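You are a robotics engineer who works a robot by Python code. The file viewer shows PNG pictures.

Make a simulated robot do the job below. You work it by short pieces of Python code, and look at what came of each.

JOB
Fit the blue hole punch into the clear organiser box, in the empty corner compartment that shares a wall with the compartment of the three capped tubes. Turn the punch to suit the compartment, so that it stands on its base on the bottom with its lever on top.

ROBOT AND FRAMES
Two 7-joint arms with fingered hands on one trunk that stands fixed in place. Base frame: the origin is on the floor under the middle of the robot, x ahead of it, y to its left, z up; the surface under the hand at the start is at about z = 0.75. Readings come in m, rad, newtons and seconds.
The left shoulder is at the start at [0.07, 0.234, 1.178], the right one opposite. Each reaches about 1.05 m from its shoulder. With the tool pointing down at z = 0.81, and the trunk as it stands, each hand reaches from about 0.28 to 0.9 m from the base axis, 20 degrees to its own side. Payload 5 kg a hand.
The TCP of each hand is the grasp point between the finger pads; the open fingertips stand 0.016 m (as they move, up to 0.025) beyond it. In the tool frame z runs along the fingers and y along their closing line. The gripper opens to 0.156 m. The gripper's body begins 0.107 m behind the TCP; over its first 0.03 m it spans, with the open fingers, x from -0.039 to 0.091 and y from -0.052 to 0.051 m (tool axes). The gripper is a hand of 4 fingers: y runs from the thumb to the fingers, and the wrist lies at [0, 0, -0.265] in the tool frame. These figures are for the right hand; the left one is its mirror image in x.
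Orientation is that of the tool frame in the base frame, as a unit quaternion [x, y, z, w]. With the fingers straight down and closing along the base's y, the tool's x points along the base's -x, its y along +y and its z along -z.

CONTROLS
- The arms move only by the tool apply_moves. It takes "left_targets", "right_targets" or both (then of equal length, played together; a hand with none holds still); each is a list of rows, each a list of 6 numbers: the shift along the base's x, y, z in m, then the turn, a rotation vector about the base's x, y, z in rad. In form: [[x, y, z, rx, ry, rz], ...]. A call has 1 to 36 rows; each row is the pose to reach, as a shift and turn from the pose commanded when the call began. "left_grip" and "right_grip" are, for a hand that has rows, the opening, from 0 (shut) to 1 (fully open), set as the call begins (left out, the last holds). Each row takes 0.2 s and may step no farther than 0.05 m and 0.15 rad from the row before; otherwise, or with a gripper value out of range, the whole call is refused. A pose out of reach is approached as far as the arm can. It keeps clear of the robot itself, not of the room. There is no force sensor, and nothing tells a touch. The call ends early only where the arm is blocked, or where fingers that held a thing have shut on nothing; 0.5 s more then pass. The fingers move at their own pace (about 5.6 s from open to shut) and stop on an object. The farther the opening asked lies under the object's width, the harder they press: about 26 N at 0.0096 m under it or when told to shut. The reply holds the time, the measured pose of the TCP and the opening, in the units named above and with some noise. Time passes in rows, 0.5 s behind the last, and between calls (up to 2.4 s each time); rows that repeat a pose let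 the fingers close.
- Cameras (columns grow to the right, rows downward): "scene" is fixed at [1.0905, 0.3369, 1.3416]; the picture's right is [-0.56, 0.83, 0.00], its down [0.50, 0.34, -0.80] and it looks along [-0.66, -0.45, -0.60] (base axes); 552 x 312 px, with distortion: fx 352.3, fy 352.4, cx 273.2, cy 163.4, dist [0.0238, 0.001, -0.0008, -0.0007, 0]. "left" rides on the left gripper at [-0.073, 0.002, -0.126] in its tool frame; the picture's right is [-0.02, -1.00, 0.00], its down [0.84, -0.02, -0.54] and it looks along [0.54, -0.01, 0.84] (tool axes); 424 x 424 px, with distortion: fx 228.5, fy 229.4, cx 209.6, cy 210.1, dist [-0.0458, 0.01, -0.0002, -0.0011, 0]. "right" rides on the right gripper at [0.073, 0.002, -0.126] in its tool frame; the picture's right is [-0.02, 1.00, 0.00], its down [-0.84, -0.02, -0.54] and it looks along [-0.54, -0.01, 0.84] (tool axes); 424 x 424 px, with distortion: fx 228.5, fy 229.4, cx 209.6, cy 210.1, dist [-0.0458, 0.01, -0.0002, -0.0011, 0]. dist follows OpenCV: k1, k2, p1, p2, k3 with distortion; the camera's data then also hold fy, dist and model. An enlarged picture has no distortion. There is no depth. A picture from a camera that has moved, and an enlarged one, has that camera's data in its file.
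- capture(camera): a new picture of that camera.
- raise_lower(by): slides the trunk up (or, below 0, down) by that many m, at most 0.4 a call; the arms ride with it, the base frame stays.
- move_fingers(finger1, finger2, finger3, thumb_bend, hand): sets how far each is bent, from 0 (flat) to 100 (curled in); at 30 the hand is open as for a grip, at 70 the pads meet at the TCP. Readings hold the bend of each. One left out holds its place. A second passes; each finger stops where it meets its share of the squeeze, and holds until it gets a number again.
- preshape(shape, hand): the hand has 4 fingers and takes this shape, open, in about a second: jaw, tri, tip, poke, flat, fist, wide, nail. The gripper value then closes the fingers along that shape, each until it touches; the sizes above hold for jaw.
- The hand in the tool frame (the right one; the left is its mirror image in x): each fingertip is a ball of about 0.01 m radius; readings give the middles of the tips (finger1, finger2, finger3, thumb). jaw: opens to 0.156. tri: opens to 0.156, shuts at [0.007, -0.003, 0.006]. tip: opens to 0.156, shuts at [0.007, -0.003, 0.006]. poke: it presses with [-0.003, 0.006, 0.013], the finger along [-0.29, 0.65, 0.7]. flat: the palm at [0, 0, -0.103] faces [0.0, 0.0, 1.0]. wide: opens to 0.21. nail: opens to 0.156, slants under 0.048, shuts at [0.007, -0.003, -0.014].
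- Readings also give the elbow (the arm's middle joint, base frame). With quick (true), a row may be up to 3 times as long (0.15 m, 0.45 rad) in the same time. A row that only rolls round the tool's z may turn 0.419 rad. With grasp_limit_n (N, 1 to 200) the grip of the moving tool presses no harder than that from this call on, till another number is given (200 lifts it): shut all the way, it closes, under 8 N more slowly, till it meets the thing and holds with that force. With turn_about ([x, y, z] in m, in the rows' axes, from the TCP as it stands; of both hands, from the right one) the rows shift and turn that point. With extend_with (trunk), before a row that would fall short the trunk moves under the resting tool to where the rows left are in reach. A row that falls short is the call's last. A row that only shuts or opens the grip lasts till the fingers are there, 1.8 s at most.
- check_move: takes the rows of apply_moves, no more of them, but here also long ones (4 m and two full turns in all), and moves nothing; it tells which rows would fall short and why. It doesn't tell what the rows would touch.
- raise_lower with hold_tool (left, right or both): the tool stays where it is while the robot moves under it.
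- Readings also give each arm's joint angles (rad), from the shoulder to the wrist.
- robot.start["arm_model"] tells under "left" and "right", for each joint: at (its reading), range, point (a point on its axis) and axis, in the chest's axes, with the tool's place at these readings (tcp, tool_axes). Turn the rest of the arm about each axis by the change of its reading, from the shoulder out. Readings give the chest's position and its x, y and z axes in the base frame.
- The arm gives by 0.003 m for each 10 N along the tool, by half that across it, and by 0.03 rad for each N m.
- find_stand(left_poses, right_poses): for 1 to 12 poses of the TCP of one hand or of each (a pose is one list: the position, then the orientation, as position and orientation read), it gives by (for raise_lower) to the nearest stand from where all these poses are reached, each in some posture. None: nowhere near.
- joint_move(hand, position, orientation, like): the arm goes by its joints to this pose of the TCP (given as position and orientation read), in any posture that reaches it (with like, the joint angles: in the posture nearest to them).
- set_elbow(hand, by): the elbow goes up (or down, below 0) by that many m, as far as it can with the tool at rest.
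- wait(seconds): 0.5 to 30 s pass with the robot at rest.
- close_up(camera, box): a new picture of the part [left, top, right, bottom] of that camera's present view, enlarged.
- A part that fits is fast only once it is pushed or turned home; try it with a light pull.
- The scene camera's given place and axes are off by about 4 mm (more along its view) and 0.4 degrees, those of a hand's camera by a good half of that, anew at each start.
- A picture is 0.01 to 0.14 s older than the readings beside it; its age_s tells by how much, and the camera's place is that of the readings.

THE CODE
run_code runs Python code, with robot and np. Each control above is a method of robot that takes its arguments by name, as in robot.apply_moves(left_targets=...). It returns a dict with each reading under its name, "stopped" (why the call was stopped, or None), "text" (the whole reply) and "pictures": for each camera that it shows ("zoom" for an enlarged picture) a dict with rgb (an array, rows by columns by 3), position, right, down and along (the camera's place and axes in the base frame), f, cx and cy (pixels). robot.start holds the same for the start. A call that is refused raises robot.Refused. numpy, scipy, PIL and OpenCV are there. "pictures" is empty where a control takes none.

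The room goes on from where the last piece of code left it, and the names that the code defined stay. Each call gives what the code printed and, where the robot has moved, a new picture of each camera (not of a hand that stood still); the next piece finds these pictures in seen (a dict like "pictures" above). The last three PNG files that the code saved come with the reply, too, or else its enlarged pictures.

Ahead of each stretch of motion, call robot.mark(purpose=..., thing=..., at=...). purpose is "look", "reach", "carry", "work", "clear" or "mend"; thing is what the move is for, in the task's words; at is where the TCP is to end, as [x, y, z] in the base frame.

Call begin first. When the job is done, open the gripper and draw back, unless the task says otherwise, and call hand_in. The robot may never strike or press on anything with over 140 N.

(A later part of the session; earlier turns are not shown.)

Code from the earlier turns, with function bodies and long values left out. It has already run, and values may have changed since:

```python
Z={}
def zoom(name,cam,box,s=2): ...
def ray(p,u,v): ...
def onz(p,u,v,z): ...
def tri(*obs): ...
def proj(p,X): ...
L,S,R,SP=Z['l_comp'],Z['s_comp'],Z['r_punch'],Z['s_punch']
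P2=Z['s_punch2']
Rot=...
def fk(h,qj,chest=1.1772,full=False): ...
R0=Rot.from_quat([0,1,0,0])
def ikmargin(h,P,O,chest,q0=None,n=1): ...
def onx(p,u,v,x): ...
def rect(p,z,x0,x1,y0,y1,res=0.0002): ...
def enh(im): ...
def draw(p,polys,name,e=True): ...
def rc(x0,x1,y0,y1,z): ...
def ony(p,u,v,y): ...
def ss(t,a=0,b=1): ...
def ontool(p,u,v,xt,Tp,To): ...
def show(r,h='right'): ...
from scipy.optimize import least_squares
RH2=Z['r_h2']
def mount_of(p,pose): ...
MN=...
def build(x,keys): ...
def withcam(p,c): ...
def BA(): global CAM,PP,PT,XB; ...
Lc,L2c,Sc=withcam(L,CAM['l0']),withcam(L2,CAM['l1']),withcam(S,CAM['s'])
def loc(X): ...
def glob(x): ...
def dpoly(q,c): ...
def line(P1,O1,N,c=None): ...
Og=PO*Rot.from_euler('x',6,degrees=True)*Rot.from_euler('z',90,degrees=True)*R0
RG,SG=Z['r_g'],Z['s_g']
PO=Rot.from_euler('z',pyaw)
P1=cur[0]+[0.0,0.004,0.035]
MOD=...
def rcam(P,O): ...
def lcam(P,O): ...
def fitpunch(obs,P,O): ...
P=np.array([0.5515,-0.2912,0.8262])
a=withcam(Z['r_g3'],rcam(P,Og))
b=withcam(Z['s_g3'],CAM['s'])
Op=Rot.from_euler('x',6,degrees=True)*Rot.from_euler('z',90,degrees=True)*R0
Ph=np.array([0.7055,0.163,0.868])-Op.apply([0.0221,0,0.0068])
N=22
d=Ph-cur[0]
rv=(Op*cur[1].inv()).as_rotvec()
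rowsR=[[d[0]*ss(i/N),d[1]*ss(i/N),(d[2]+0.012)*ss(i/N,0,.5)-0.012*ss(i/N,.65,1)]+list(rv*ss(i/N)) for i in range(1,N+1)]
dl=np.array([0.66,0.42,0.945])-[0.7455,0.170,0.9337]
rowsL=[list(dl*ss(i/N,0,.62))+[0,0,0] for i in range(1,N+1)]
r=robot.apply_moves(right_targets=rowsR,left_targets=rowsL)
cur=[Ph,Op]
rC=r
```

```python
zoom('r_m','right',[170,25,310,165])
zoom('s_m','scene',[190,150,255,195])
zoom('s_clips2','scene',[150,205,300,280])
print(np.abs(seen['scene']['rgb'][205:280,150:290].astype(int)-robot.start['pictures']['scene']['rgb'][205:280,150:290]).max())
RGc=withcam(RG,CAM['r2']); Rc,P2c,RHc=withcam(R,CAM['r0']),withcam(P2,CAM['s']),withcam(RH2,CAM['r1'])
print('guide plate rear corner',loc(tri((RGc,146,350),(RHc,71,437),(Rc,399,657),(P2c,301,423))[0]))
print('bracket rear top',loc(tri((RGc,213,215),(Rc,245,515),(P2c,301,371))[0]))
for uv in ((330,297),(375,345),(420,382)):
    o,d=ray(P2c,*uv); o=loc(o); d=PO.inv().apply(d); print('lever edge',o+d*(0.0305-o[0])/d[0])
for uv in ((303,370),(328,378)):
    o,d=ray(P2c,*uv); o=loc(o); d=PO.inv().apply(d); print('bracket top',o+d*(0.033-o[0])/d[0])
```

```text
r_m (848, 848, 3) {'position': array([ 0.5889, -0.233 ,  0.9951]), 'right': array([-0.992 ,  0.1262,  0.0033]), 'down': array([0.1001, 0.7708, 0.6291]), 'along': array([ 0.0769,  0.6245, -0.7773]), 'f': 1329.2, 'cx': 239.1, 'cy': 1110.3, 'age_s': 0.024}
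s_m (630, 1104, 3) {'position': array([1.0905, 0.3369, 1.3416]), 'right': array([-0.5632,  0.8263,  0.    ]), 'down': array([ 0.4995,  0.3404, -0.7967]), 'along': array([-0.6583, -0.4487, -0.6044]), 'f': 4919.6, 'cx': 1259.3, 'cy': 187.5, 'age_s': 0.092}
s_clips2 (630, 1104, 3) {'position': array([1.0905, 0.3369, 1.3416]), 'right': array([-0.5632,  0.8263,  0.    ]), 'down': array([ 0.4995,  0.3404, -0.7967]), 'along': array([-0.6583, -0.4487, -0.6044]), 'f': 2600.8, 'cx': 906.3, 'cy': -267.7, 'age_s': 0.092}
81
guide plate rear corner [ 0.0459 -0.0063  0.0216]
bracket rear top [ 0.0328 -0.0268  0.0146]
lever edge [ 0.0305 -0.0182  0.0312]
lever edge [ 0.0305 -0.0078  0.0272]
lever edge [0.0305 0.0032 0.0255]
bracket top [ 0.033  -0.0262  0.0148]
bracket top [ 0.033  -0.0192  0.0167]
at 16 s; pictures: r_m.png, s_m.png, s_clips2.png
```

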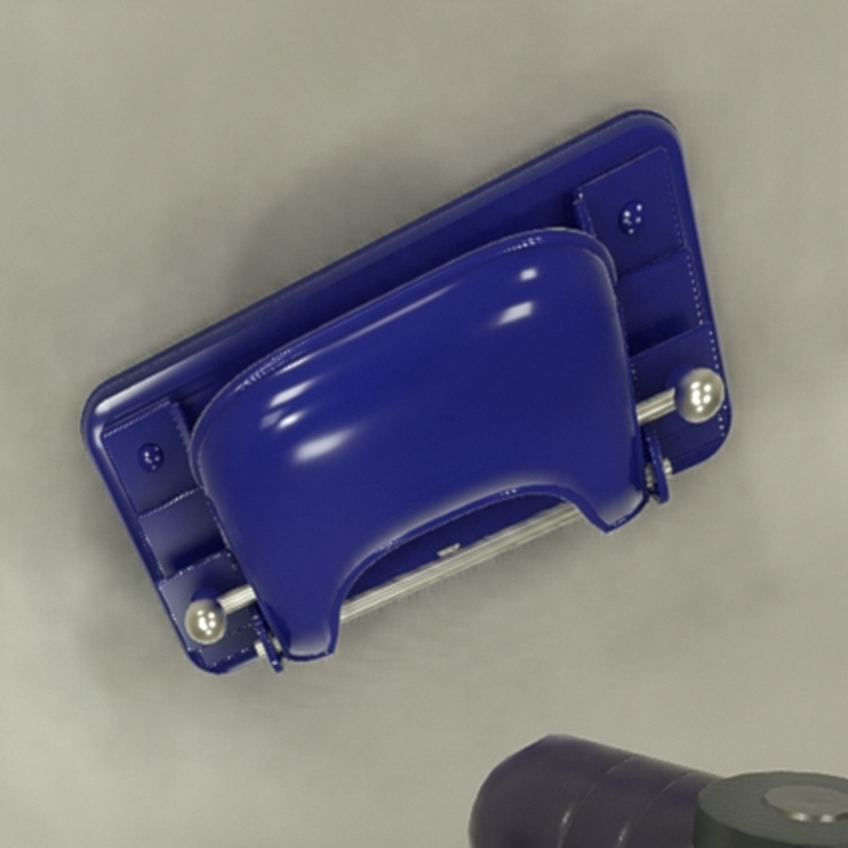

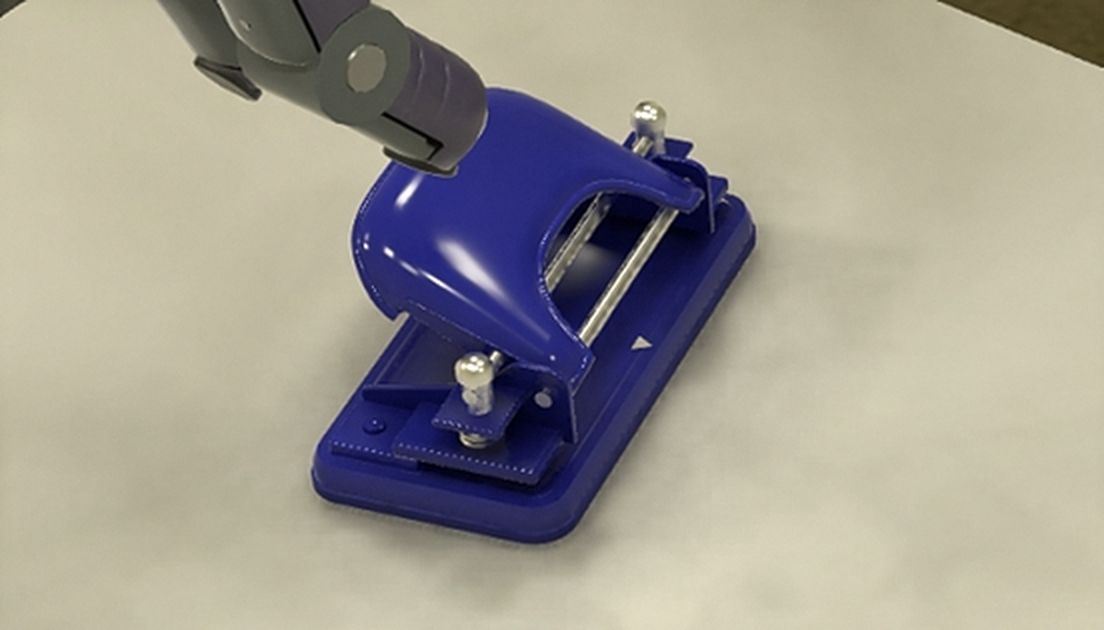

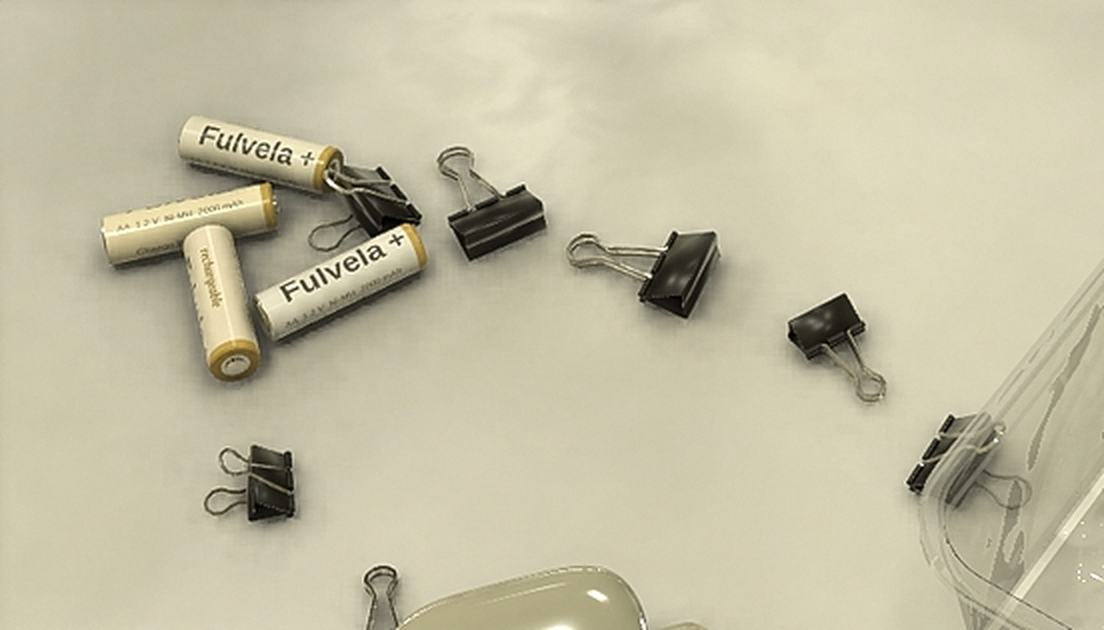

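```python
P=np.array(rC['right_position']); O=Rot.from_quat(rC['right_orientation'])
a=withcam(Z['r_m'],rcam(P,O)); b=withcam(Z['s_m'],CAM['s'])
pp,Q=fitpunch([('pin+',a,205,621),('pin-',a,700,394),('riv+',a,150,457),('riv-',a,631,217),('lfc+',a,334,653),('lfc-',a,609,531),
          ('pin+',b,474,370),('pin-',b,648,117),('mark',b,652,345),('hinge+',b,544,399),('riv+',b,374,425),('lfc+',b,594,357)],P,O)
pc=np.array([pp[0],pp[1],0.7502]); PO=Rot.from_euler('z',Q.as_euler('xyz')[2])
Og=PO*Rot.from_euler('x',6,degrees=True)*Rot.from_euler('z',90,degrees=True)*R0
Pg=glob([0,-0.0172,0.0285])-Og.apply([0.0221,0,0.0068]); print(Pg)
cur=[P,O]; d=Pg-P; rv=(Og*O.inv()).as_rotvec(); N=14
rows=[[d[0]*ss(i/N,0,.65),d[1]*ss(i/N,0,.65),d[2]*ss(i/N,.15,1)]+list(rv*ss(i/N,0,.65)) for i in range(1,N+1)]
PL=np.array(rC['left_position']); dl=np.array([0.66,0.42,0.945])-PL
rowsL=[list(dl*ss(i/N,0,.7))+[0,0,0] for i in range(1,N+1)]
if abs(pp[2]-0.75)<0.003:
    robot.mark(purpose='mend',thing='blue hole punch',at=Pg.tolist())
    r=robot.apply_moves(right_targets=rows,left_targets=rowsL,right_grip=0.52); print(r['text'])
    cur=[Pg,Og]
    zoom('r_g4','right',[110,90,310,290])
    zoom('s_g4','scene',[180,135,265,195])
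```

```text
pos [ 0.5632 -0.1747  0.7502] rpy [-0.0527  0.4653 16.8138] rms 2.59 pinch in punch [ 0.0321 -0.0054  0.1199]
[ 0.562  -0.1708  0.7878]
time: 18.7
left_position: [0.66, 0.4199, 0.945]
left_orientation: [0.001, 1.0, 0.0, 0.0]
left_grip_width: 0.156
left_shape: jaw
left_bend: [30.0, 30.0, 30.0, 30.0]
left_fingertips: [[-0.0222, 0.0881, 0.0061], [0.0217, 0.0881, 0.0064], [0.0213, -0.0886, 0.0067], [-0.0219, -0.0879, 0.0062]]
left_joint angles: [1.372, 1.084, -1.08, 1.634, 1.494, -1.888, 2.084]
left_elbow: [0.2591, 0.5311, 1.0806]
right_position: [0.5614, -0.1704, 0.7865]
right_orientation: [0.8, -0.598, -0.041, -0.029]
right_grip_width: 0.08
right_shape: jaw
right_bend: [49.0, 50.0, 50.0, 49.0]
right_fingertips: [[0.0214, 0.0501, 0.007], [-0.022, 0.0497, 0.0053], [-0.0215, -0.0493, 0.0067], [0.022, -0.05, 0.0061]]
right_joint angles: [1.059, 0.939, -1.077, 1.751, -1.756, 1.648, 0.442]
right_elbow: [0.2768, -0.4994, 1.0026]
left joints allow a turn about the tool's z of: [5.061, -0.873]
right joints allow a turn about the tool's z of: [2.618, -3.316]
trunk travel left (down, up): [-0.489, 0.451]
chest position: [0.0011, -0.0003, 1.1031]
chest axes: [[1.0, 0.0, -0.0002], [0.0, 1.0, -0.0001], [0.0002, 0.0001, 1.0]]
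r_g4 (848, 848, 3) {'position': array([ 0.5851, -0.2513,  0.9057]), 'right': array([-0.9646, -0.2634,  0.0048]), 'down': array([-0.2028,  0.7538,  0.625 ]), 'along': array([-0.1682,  0.602 , -0.7806]), 'f': 949.6, 'cx': 421.5, 'cy': 510.3, 'age_s': 0.022}
s_g4 (630, 1104, 3) {'position': array([1.0905, 0.3369, 1.3416]), 'right': array([-0.5632,  0.8263,  0.    ]), 'down': array([ 0.4995,  0.3404, -0.7967]), 'along': array([-0.6583, -0.4487, -0.6044]), 'f': 3691.4, 'cx': 1082.5, 'cy': 297.9, 'age_s': 0.057}
at 19 s; pictures: scene, right, left, r_g4.png, s_g4.png
```

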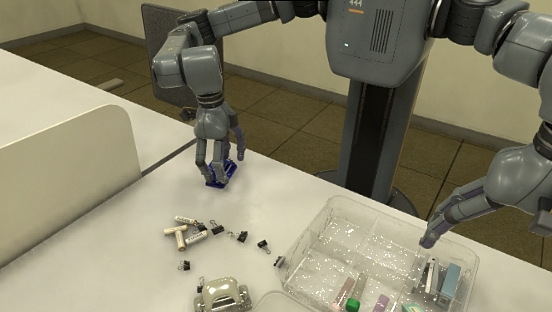

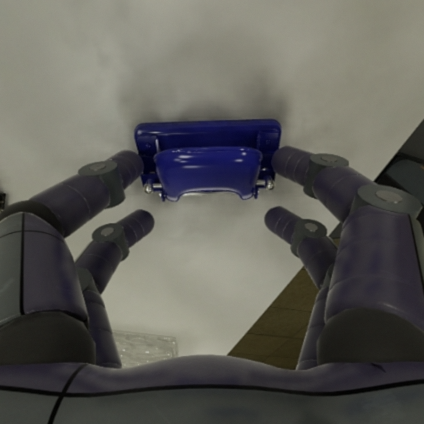

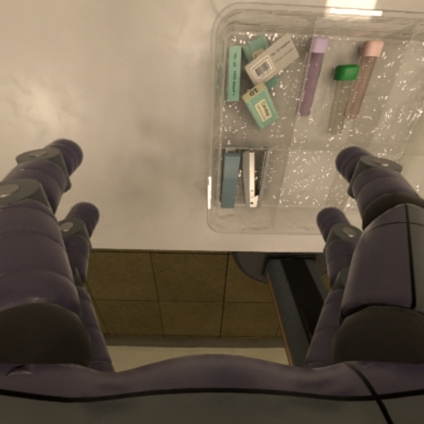

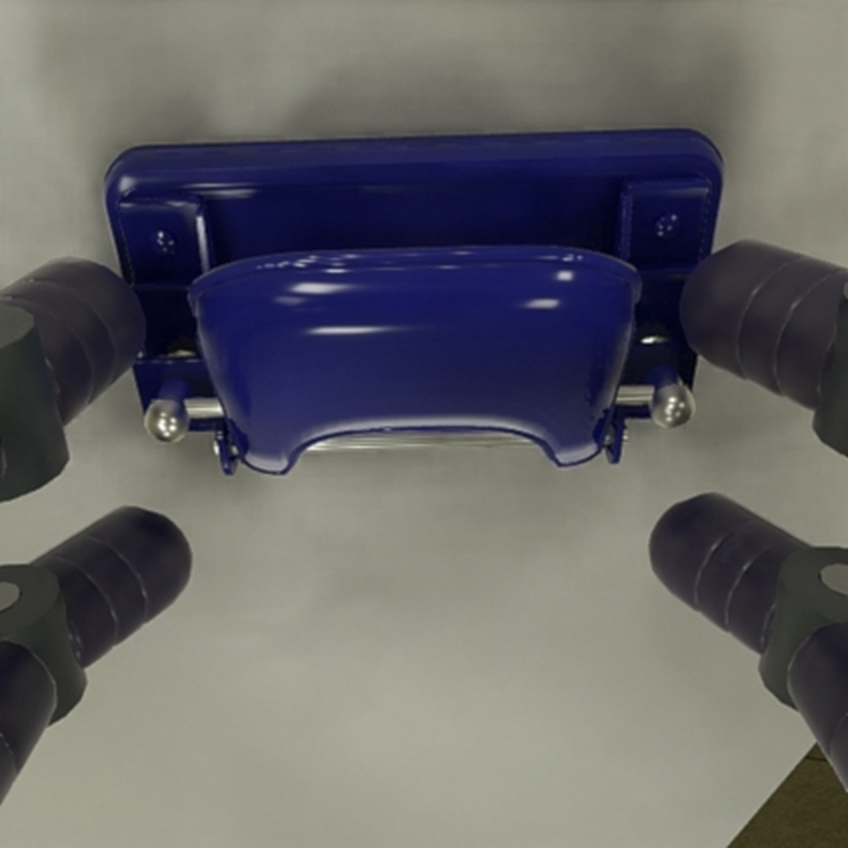

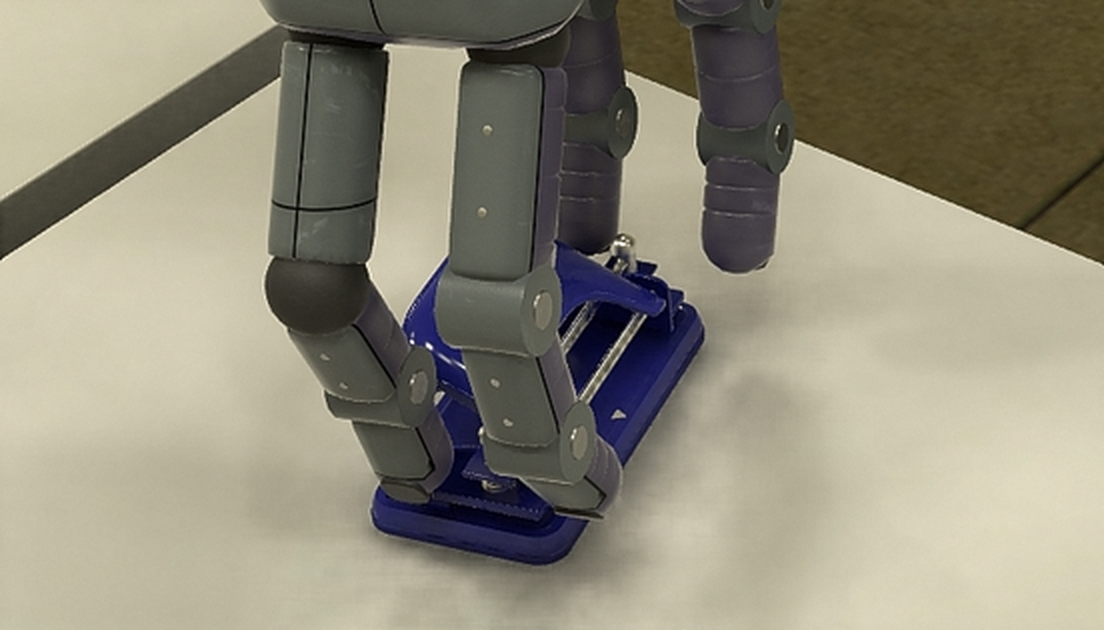

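```python
P=np.array([0.5617,-0.1706,0.7871]); a=withcam(Z['r_g4'],rcam(P,Og)); b=withcam(Z['s_g4'],CAM['s'])
pp,Q=fitpunch([('pin+',a,166,420),('pin-',a,673,406),('riv+',a,164,240),('riv-',a,666,225),('lfc+',a,287,474),('lfc-',a,560,467),('pin-',b,624,245),('mark',b,627,416)],P,Og)
pin=Q.inv().apply(P+Og.apply([.0221,0,.0068])-pp)
if abs(pin[1]+0.0175)<0.002 and abs(pin[2]-0.0275)<0.002:
    r=robot.apply_moves(right_targets=[[0]*6]*3,right_grip=0.0); show(r)
    zoom('r_g5','right',[110,90,310,290])
    zoom('s_g5','scene',[180,135,265,195])
```

```text
pos [ 0.5626 -0.175   0.7501] rpy [ 0.1639 -0.2686 16.9919] rms 1.61 pinch in punch [ 0.0005 -0.0167  0.028 ]
time: 22.5
right_position: [0.5615, -0.1703, 0.7864]
right_orientation: [0.8, -0.598, -0.041, -0.029]
right_grip_width: 0.0368
right_shape: jaw
right_bend: [56.0, 71.0, 71.0, 56.0]
right_fingertips: [[0.0227, 0.0375, 0.006], [-0.0227, 0.0055, 0.0055], [-0.0218, -0.0054, 0.0057], [0.0226, -0.0358, 0.0063]]
right_joint angles: [1.059, 0.939, -1.077, 1.751, -1.756, 1.646, 0.442]
right_elbow: [0.2768, -0.4994, 1.0026]
right joints allow a turn about the tool's z of: [2.618, -3.316]
trunk travel left (down, up): [-0.489, 0.451]
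chest position: [0.0012, -0.0004, 1.1031]
r_g5 (848, 848, 3) {'position': array([ 0.5852, -0.2513,  0.9055]), 'right': array([-0.9647, -0.2632,  0.0041]), 'down': array([-0.2029,  0.7533,  0.6257]), 'along': array([-0.1678,  0.6028, -0.7801]), 'f': 949.6, 'cx': 421.5, 'cy': 510.3, 'age_s': 0.04}
s_g5 (630, 1104, 3) {'position': array([1.0905, 0.3369, 1.3416]), 'right': array([-0.5632,  0.8263,  0.    ]), 'down': array([ 0.4995,  0.3404, -0.7967]), 'along': array([-0.6583, -0.4487, -0.6044]), 'f': 3691.4, 'cx': 1082.5, 'cy': 297.9, 'age_s': 0.075}
at 23 s; pictures: scene, right, r_g5.png, s_g5.png
```

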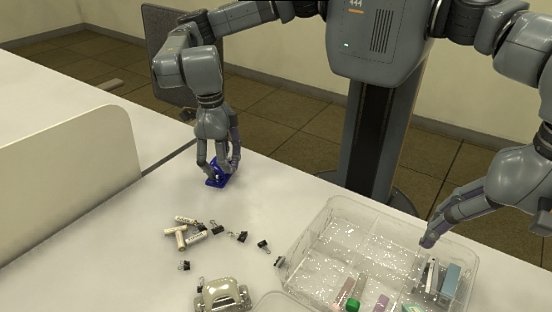

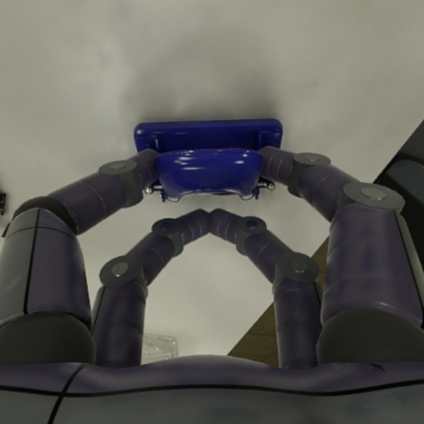

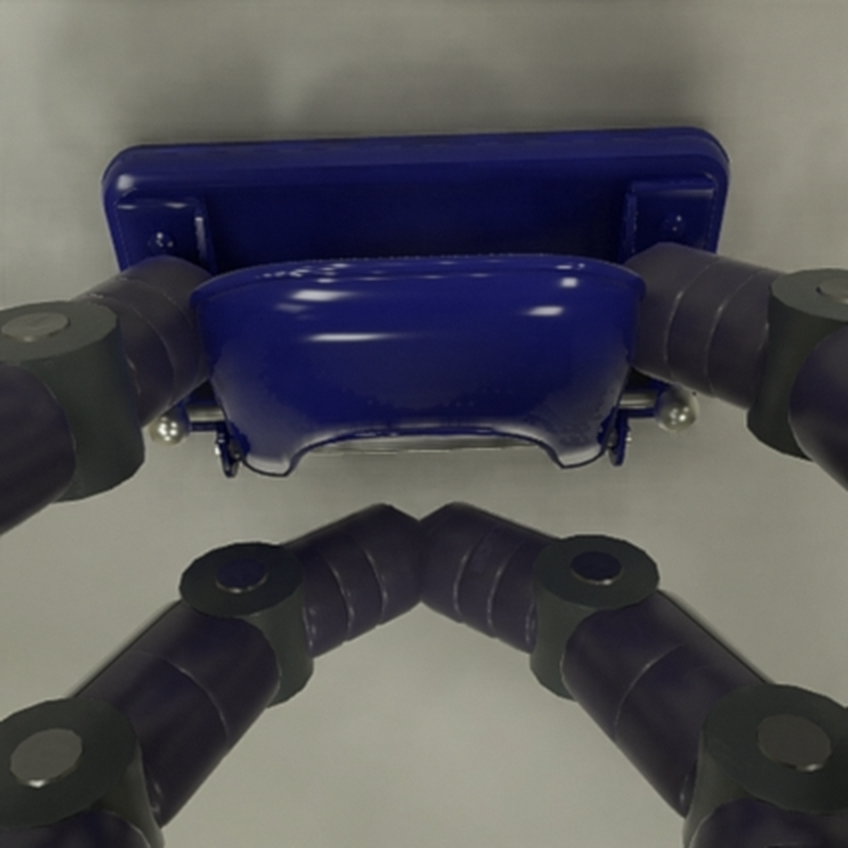

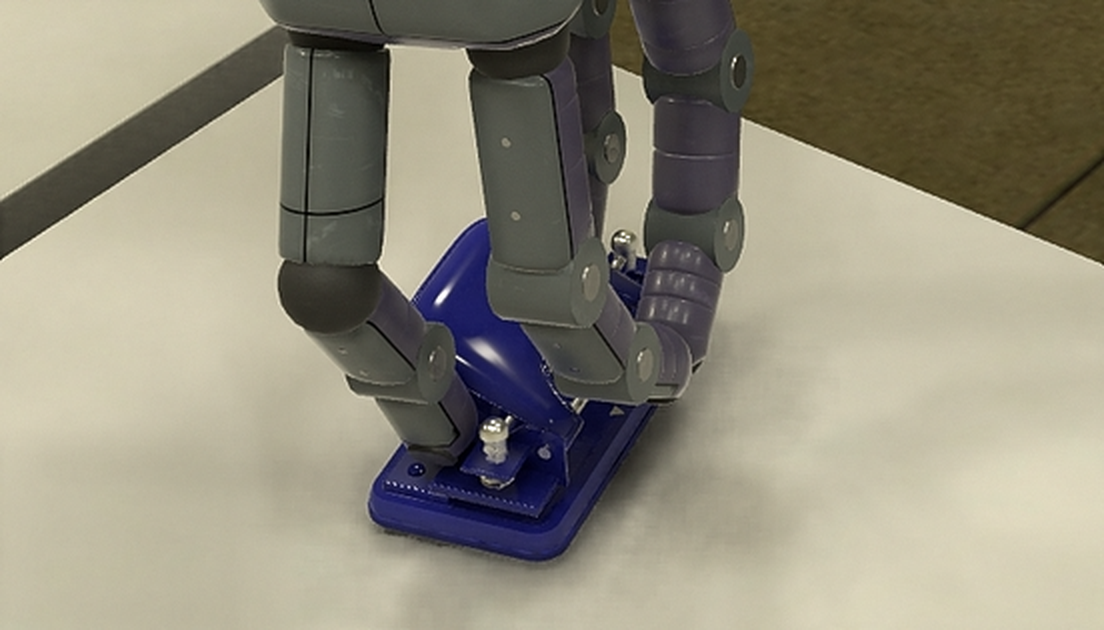

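```python
robot.mark(purpose='carry',thing='blue hole punch',at=[0.7055,0.185,0.792])
P1=np.array([0.595,-0.075,0.822]); O1=Rot.from_euler('z',11,degrees=True)*Op
d=P1-cur[0]; rv=(O1*cur[1].inv()).as_rotvec(); N=11
rows=[[d[0]*ss(i/N,.15,1),d[1]*ss(i/N,.15,1),d[2]*(0.6*ss(i/N,0,.45)+0.4*ss(i/N))]+list(rv*ss(i/N,.15,1)) for i in range(1,N+1)]
r=robot.apply_moves(right_targets=rows); show(r)
cur=[P1,O1]
zoom('r_g6','right',[110,90,310,290])
u,v=proj(withcam(seen['scene'],CAM['s']),P1-[0,0,.02])
zoom('s_g6','scene',[int(u-42),int(v-32),int(u+42),int(v+28)])
```

```text
time: 25.1
right_position: [0.5959, -0.0732, 0.8209]
right_orientation: [0.772, -0.633, -0.042, -0.035]
right_grip_width: 0.0368
right_shape: jaw
right_bend: [56.0, 71.0, 71.0, 56.0]
right_fingertips: [[0.0227, 0.0375, 0.006], [-0.0227, 0.0055, 0.0055], [-0.0218, -0.0054, 0.0057], [0.0226, -0.0358, 0.0063]]
right_joint angles: [1.162, 0.674, -1.096, 1.602, -1.798, 1.714, 0.637]
right_elbow: [0.3446, -0.4299, 1.0015]
right joints allow a turn about the tool's z of: [2.443, -3.665]
trunk travel left (down, up): [-0.489, 0.451]
chest position: [0.0013, -0.0002, 1.1031]
r_g6 (848, 848, 3) {'position': array([ 0.6117, -0.1576,  0.9379]), 'right': array([-0.9849, -0.1732,  0.0004]), 'down': array([-0.1339,  0.7625,  0.633 ]), 'along': array([-0.11  ,  0.6234, -0.7741]), 'f': 949.6, 'cx': 421.5, 'cy': 510.3, 'age_s': 0.019}
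s_g6 (630, 1104, 3) {'position': array([1.0905, 0.3369, 1.3416]), 'right': array([-0.5632,  0.8263,  0.    ]), 'down': array([ 0.4995,  0.3404, -0.7967]), 'along': array([-0.6583, -0.4487, -0.6044]), 'f': 3696.4, 'cx': 837.3, 'cy': 161.9, 'age_s': 0.088}
at 25 s; pictures: scene, right, r_g6.png, s_g6.png
```

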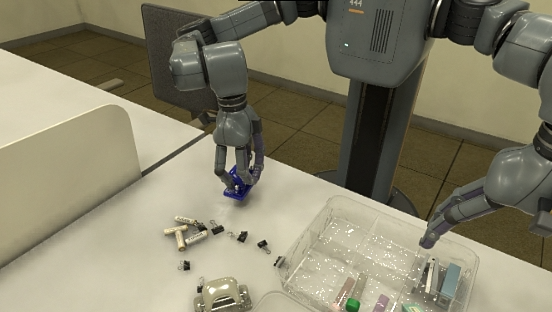

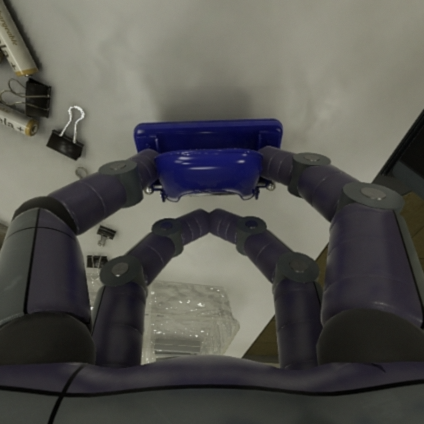

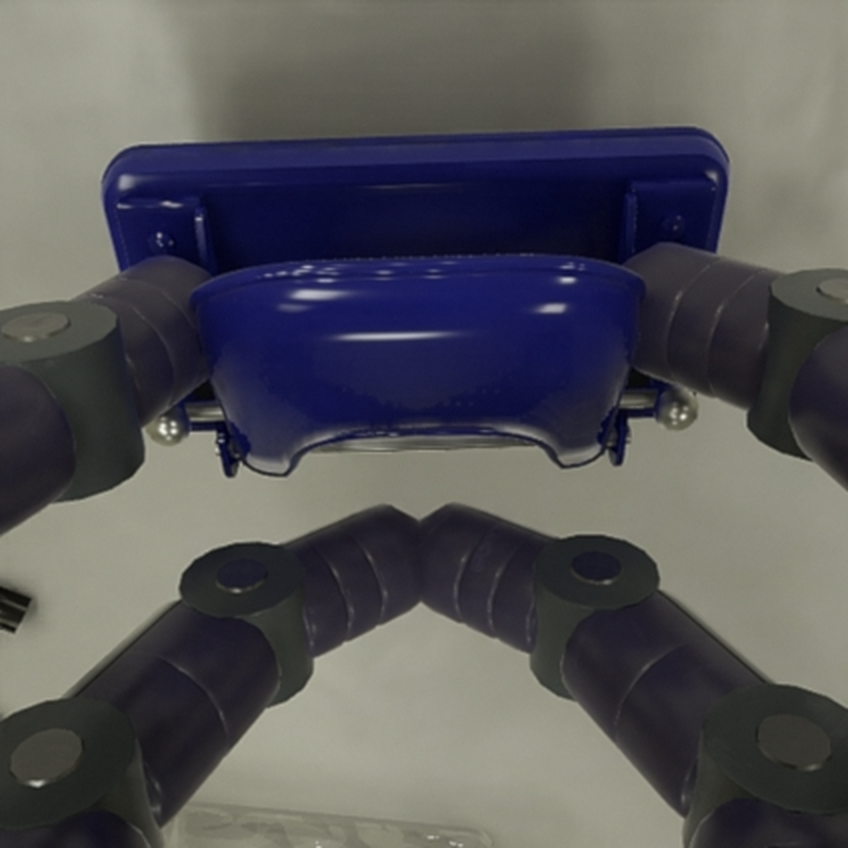

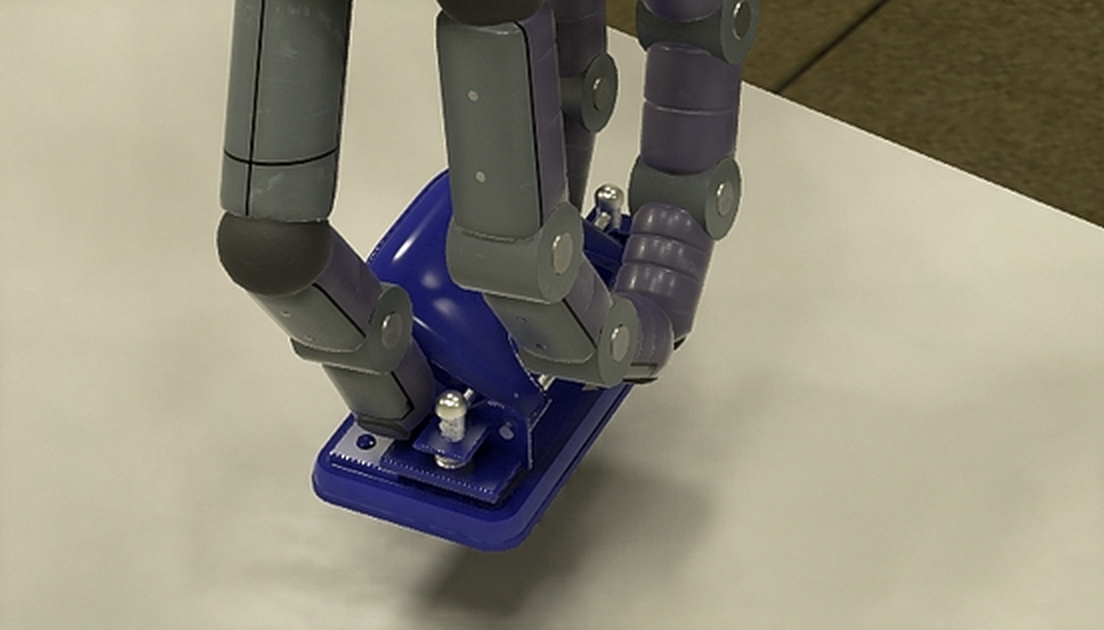

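```python
P=np.array([0.5953,-0.0741,0.8213]); a=withcam(Z['r_g6'],rcam(P,O1)); b=withcam(Z['s_g6'],CAM['s'])
pp,Q=fitpunch([('pin+',a,166,426),('pin-',a,677,411),('riv+',a,162,240),('riv-',a,674,224),('lfc+',a,289,475),('lfc-',a,564,468),
   ('pin-',b,609,199),('pin+',b,451,405),('riv+',b,366,441),('hinge+',b,507,430),('plr+',b,330,452)],P,O1)
relP=O1.inv().apply(pp-P); relQ=O1.inv()*Q
print('dip thumb',ontool(a,36,327,.0345,P,O1),ontool(b,391,326,.010,P,O1))
rr=withcam(seen['right'],rcam(P,O1))
print('dip f1',ontool(rr,310.5,160,.0345,P,O1),'dip2',ontool(a,596,567,-.010,P,O1),'dip3',ontool(a,241,574,-.010,P,O1))
# rim height from the left camera's third view
lc=withcam(Z['l_c'],lcam(rC['left_position'],Rot.from_quat(rC['left_orientation'])))
print('divider end at far wall',tri((lc,214,235),(L2c,104,143),(Lc,100,147)))
for z in (0.80,0.805,0.81):
    print(z,'far rim outer',onz(lc,400,189,z),onz(lc,400,198,z),'inner',onz(lc,400,223,z),'side',onz(lc,744,450,z),onz(lc,712,450,z))
print('floor far',onz(lc,350,305,0.751),onz(lc,350,296,0.751),'side',onz(lc,455,480,0.751),onz(lc,470,480,0.751),'div',onz(lc,130,600,0.751),onz(lc,200,802,0.751))
```

```text
pos [ 0.5956 -0.0798  0.7855] rpy [-1.6665  0.4225 11.4623] rms 2.67 pinch in punch [ 0.0005 -0.0164  0.0263]
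dip thumb [ 0.0345 -0.0416 -0.0277] [ 0.01   -0.0493 -0.0222]
dip f1 [ 0.0345  0.0495 -0.0259] dip2 [-0.01    0.0263 -0.0152] dip3 [-0.01   -0.0263 -0.015 ]
divider end at far wall (array([0.7714, 0.2264, 0.8026]), [0.0005, 0.0005, 0.001])
0.8 far rim outer [0.7795 0.1938 0.8   ] [0.7782 0.1933 0.8   ] inner [0.7745 0.192  0.8   ] side [0.7387 0.1096 0.8   ] [0.7385 0.116  0.8   ]
0.805 far rim outer [0.7792 0.1963 0.805 ] [0.7779 0.1958 0.805 ] inner [0.7743 0.1945 0.805 ] side [0.7391 0.1137 0.805 ] [0.739 0.12  0.805]
0.81 far rim outer [0.7789 0.1988 0.81  ] [0.7777 0.1983 0.81  ] inner [0.7741 0.197  0.81  ] side [0.7396 0.1178 0.81  ] [0.7395 0.124  0.81  ]
floor far [0.7611 0.1729 0.751 ] [0.7627 0.1735 0.751 ] side [0.7261 0.1358 0.751 ] [0.7262 0.1322 0.751 ] div [0.6971 0.2074 0.751 ] [0.644  0.1754 0.751 ]
at 25 s; pictures: none, as the robot has not moved
```

```python
Op=Rot.from_euler('z',89.7,degrees=True)*R0
Ph=np.array([0.708,0.162,0.848])-Op.apply([0.0226,0,0.0062]); print(Ph)
N=18; d=Ph-cur[0]; rv=(Op*cur[1].inv()).as_rotvec()
rowsR=[[d[0]*ss(i/N),d[1]*ss(i/N),(d[2]+0.022)*ss(i/N,0,.42)-0.022*ss(i/N,.72,1)]+list(rv*ss(i/N)) for i in range(1,N+1)]
c=robot.check_move(right_targets=rowsR+[[d[0],d[1],d[2]-0.035]+list(rv),[d[0],d[1],d[2]-0.07]+list(rv)])['text']; print(c)
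if 'every row is in reach' in c:
    r=robot.apply_moves(right_targets=rowsR); show(r); rH=r
    cur=[Ph,Op]
    zoom('r_c','right',[100,60,320,280])
    zoom('s_c','scene',[265,195,405,312])
    zoom('l_c2','left',[304,0,424,120])
```

```text
[0.7081 0.1846 0.8542]
every row is in reach
right fingertips at the last pose, as now bent (base frame): [[0.67, 0.163, 0.778], [0.703, 0.207, 0.779], [0.715, 0.207, 0.779], [0.744, 0.163, 0.778]]
time: 29.1
right_position: [0.7069, 0.1852, 0.8526]
right_orientation: [-0.705, 0.709, 0.002, -0.001]
right_grip_width: 0.0368
right_shape: jaw
right_bend: [56.0, 71.0, 71.0, 56.0]
right_fingertips: [[0.0227, 0.0375, 0.006], [-0.0227, 0.0055, 0.0055], [-0.0218, -0.0054, 0.0057], [0.0226, -0.0358, 0.0063]]
right_joint angles: [1.506, -0.295, -1.203, 0.391, -1.951, 1.66, 0.663]
right_elbow: [0.3967, -0.1039, 1.0949]
right joints allow a turn about the tool's z of: [2.269, -3.665]
trunk travel left (down, up): [-0.489, 0.451]
chest position: [0.0012, 0.0, 1.1031]
r_c (848, 848, 3) {'position': array([0.7069, 0.1123, 0.9787]), 'right': array([-0.9995,  0.0307,  0.004 ]), 'down': array([0.0279, 0.8382, 0.5446]), 'along': array([ 0.0134,  0.5445, -0.8387]), 'f': 857.2, 'cx': 421.7, 'cy': 580.1, 'age_s': 0.038}
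s_c (630, 1104, 3) {'position': array([1.0905, 0.3369, 1.3416]), 'right': array([-0.5632,  0.8263,  0.    ]), 'down': array([ 0.4995,  0.3404, -0.7967]), 'along': array([-0.6583, -0.4487, -0.6044]), 'f': 1902.2, 'cx': 219.5, 'cy': -169.9, 'age_s': 0.04}
l_c2 (848, 848, 3) {'position': array([0.7336, 0.4229, 1.0691]), 'right': array([ 0.0251, -0.9997, -0.0013]), 'down': array([-0.8382, -0.0218,  0.5449]), 'along': array([-0.5447, -0.0126, -0.8385]), 'f': 1480.4, 'cx': -621.5, 'cy': 1434.9, 'age_s': 0.041}
at 29 s; pictures: scene, right, r_c.png, s_c.png, l_c2.png
```

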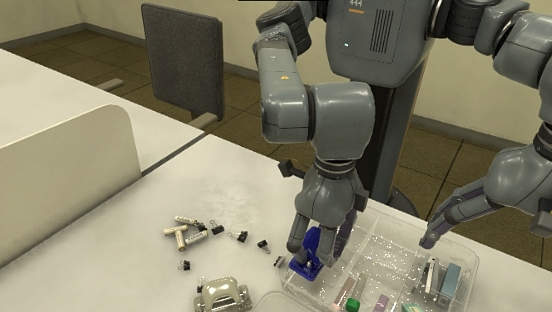

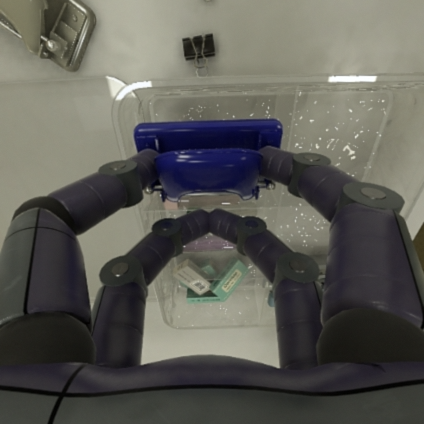

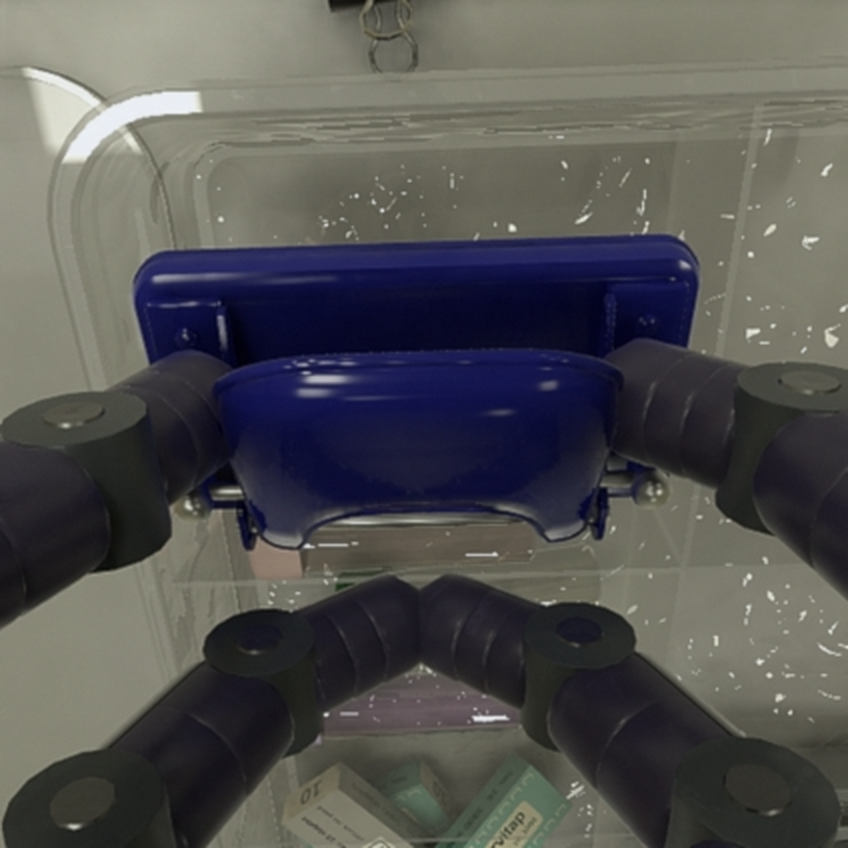

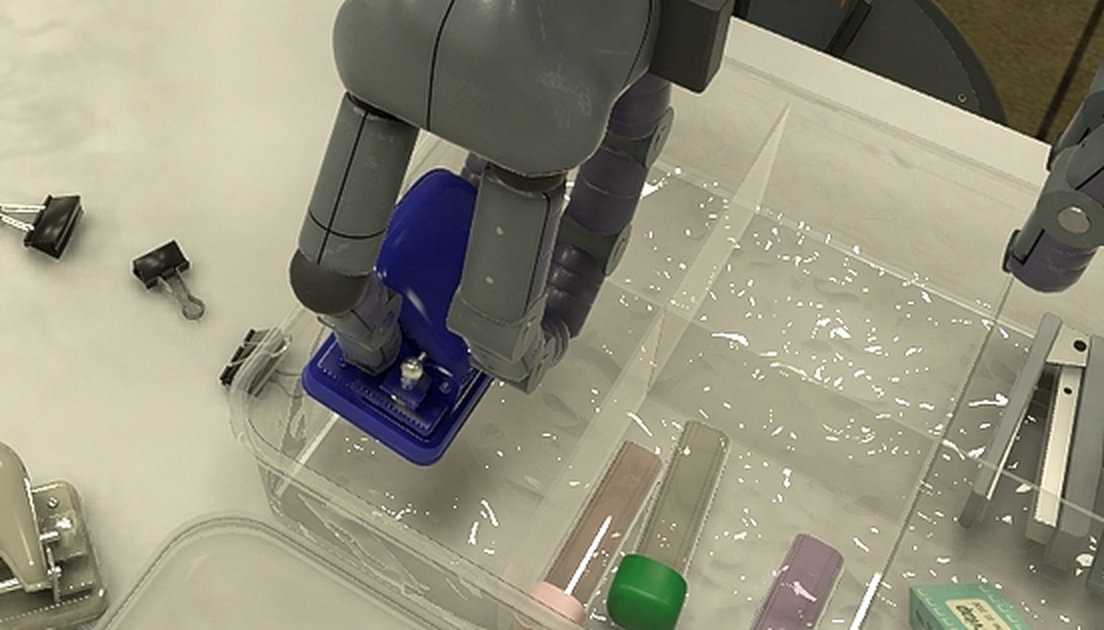

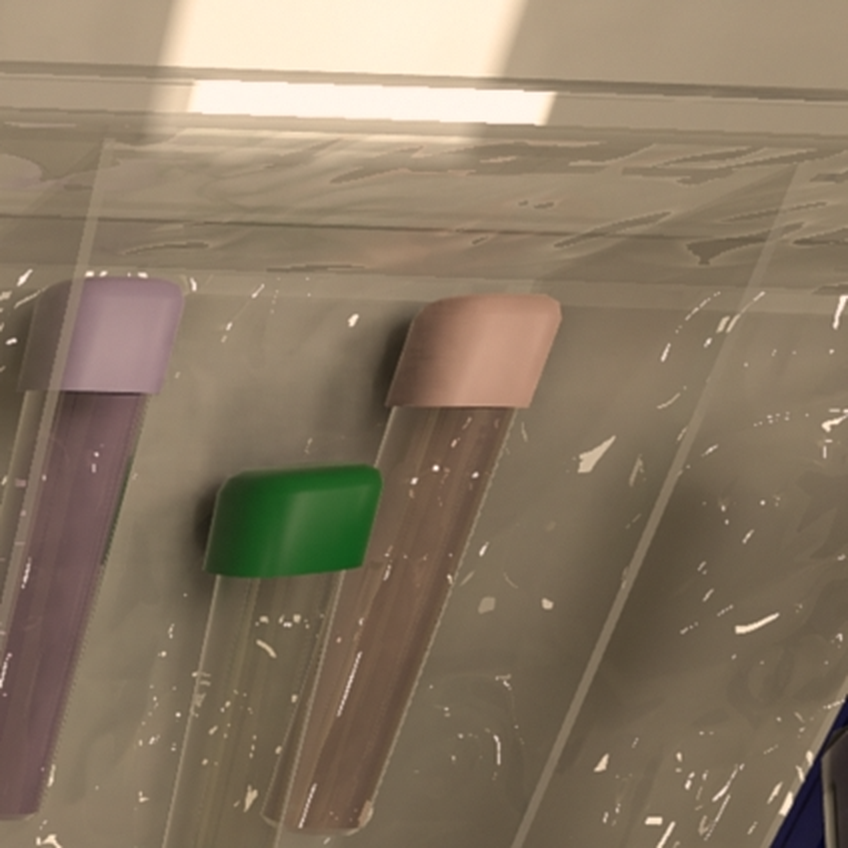

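```python
P=np.array([0.7073,0.185,0.853]); O=Rot.from_quat(rH['right_orientation'])
a=withcam(Z['r_c'],rcam(P,O)); b=withcam(Z['s_c'],CAM['s'])
print('div top at side wall',onz(a,755,105,0.80),onz(a,763,105,0.80),tri((a,759,105),(Lc,620,797),(L2c,609,749)))
print('div top mid',onz(a,722,330,0.80),'cross',onz(a,684,568,0.80),tri((a,684,568),(Lc,148,787),(L2c,167,738)))
print('div bottom',onz(a,668,200,0.751))
print('long div far end',onz(a,170,583,0.80),tri((a,170,583),(L2c,104,143),(lc,214,235)))
for z in (0.80,0.805,0.81): print(z,'far rim outer',onz(a,54,260,z),'inner',onz(a,79,260,z))
print('floor far',onz(a,209,220,0.751),onz(a,198,220,0.751),'side',onz(a,400,152,0.751))
print('loop',onz(a,393,55,0.7505),PT['loop3'])
pp=P+O.apply(relP); Q=O*relQ; print(pp,Q.as_euler('xyz',degrees=True))
base=[pp+Q.apply(x) for x in rc(-.0497,.0497,-.0335,.0188,0.0)]; print(np.array(base))
polys=[rc(0.644,0.761,0.1355,0.2255,0.751),rc(0.6435,0.771,0.124,0.226,0.80),base]
draw(a,polys,'a'); draw(b,polys,'b',False)
```

```text
div top at side wall [0.6424 0.1256 0.8   ] [0.6409 0.1256 0.8   ] (array([0.6428, 0.1245, 0.7998]), [0.0016, 0.0008, 0.0007])
div top mid [0.6419 0.1675 0.8   ] cross [0.6419 0.2273 0.8   ] (array([0.6431, 0.2263, 0.7998]), [0.0014, 0.0004, 0.001])
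div bottom [0.6435 0.1498 0.751 ]
long div far end [0.7711 0.2273 0.8   ] (array([0.7714, 0.2265, 0.8012]), [0.0007, 0.0003, 0.0006])
0.8 far rim outer [0.7796 0.1487 0.8   ] inner [0.7745 0.1489 0.8   ]
0.805 far rim outer [0.7775 0.1476 0.805 ] inner [0.7726 0.1478 0.805 ]
0.81 far rim outer [0.7755 0.1466 0.81  ] inner [0.7707 0.1468 0.81  ]
floor far [0.7584 0.1507 0.751 ] [0.7612 0.1506 0.751 ] side [0.7097 0.1368 0.751 ]
loop [0.7104 0.1168 0.7505] [0.7117 0.116  0.7494]
[0.7063 0.1757 0.818 ] [-7.5844  0.7113  0.0923]
[[0.6567 0.1424 0.823 ]
 [0.7561 0.1425 0.8218]
 [0.7559 0.1944 0.8149]
 [0.6565 0.1942 0.8161]]
at 29 s; pictures: a.png, b.png
```

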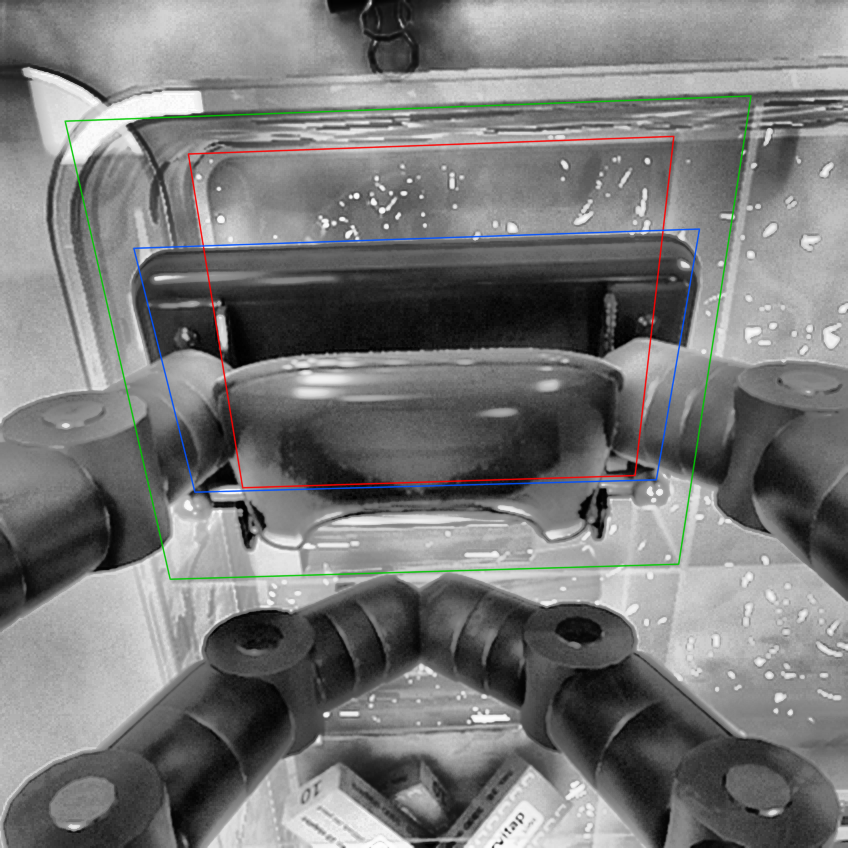

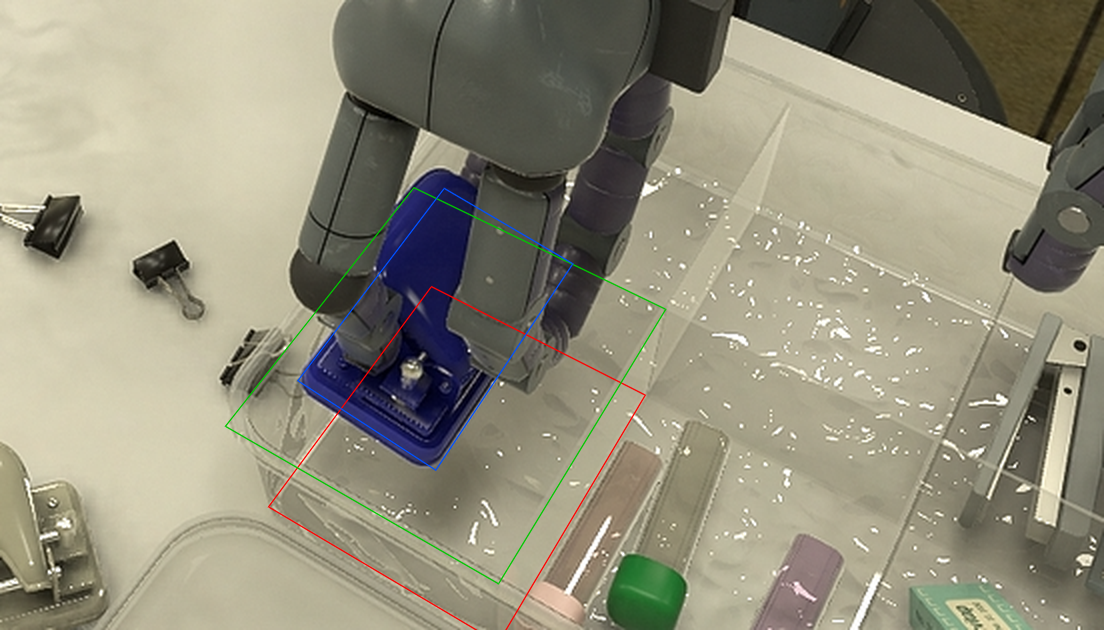

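```python
P1=cur[0]+[-0.0007,0.001,-0.0625]
r=robot.apply_moves(right_targets=line(P1,cur[1],12)); show(r); rD=r
cur=[P1,cur[1]]
zoom('r_d','right',[70,50,350,330])
zoom('s_d','scene',[265,215,385,312])
zoom('l_d','left',[334,40,424,130])
```

```text
time: 31.8
right_position: [0.7078, 0.1861, 0.7912]
right_orientation: [-0.705, 0.709, 0.002, -0.002]
right_grip_width: 0.0368
right_shape: jaw
right_bend: [56.0, 71.0, 71.0, 56.0]
right_fingertips: [[0.0227, 0.0375, 0.006], [-0.0227, 0.0055, 0.0055], [-0.0218, -0.0054, 0.0057], [0.0226, -0.0358, 0.0063]]
right_joint angles: [1.428, -0.305, -1.237, 0.363, -1.967, 1.578, 0.651]
right_elbow: [0.3939, -0.0977, 1.0674]
right joints allow a turn about the tool's z of: [2.269, -3.665]
trunk travel left (down, up): [-0.489, 0.451]
chest position: [0.0014, -0.0001, 1.103]
r_d (848, 848, 3) {'position': array([0.7065, 0.1137, 0.9169]), 'right': array([-0.9995,  0.0308,  0.0059]), 'down': array([0.0291, 0.8382, 0.5445]), 'along': array([ 0.0118,  0.5444, -0.8387]), 'f': 668.8, 'cx': 421.5, 'cy': 486.1, 'age_s': 0.018}
s_d (630, 1104, 3) {'position': array([1.0905, 0.3369, 1.3416]), 'right': array([-0.5632,  0.8263,  0.    ]), 'down': array([ 0.4995,  0.3404, -0.7967]), 'along': array([-0.6583, -0.4487, -0.6044]), 'f': 2295.2, 'cx': 215.3, 'cy': -335.3, 'age_s': 0.086}
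l_d (848, 848, 3) {'position': array([0.7337, 0.4228, 1.0689]), 'right': array([ 0.0251, -0.9997, -0.0013]), 'down': array([-0.8381, -0.0217,  0.545 ]), 'along': array([-0.5449, -0.0126, -0.8384]), 'f': 1957.0, 'cx': -1087.1, 'cy': 1535.5, 'age_s': 0.02}
at 32 s; pictures: scene, right, r_d.png, s_d.png, l_d.png
```

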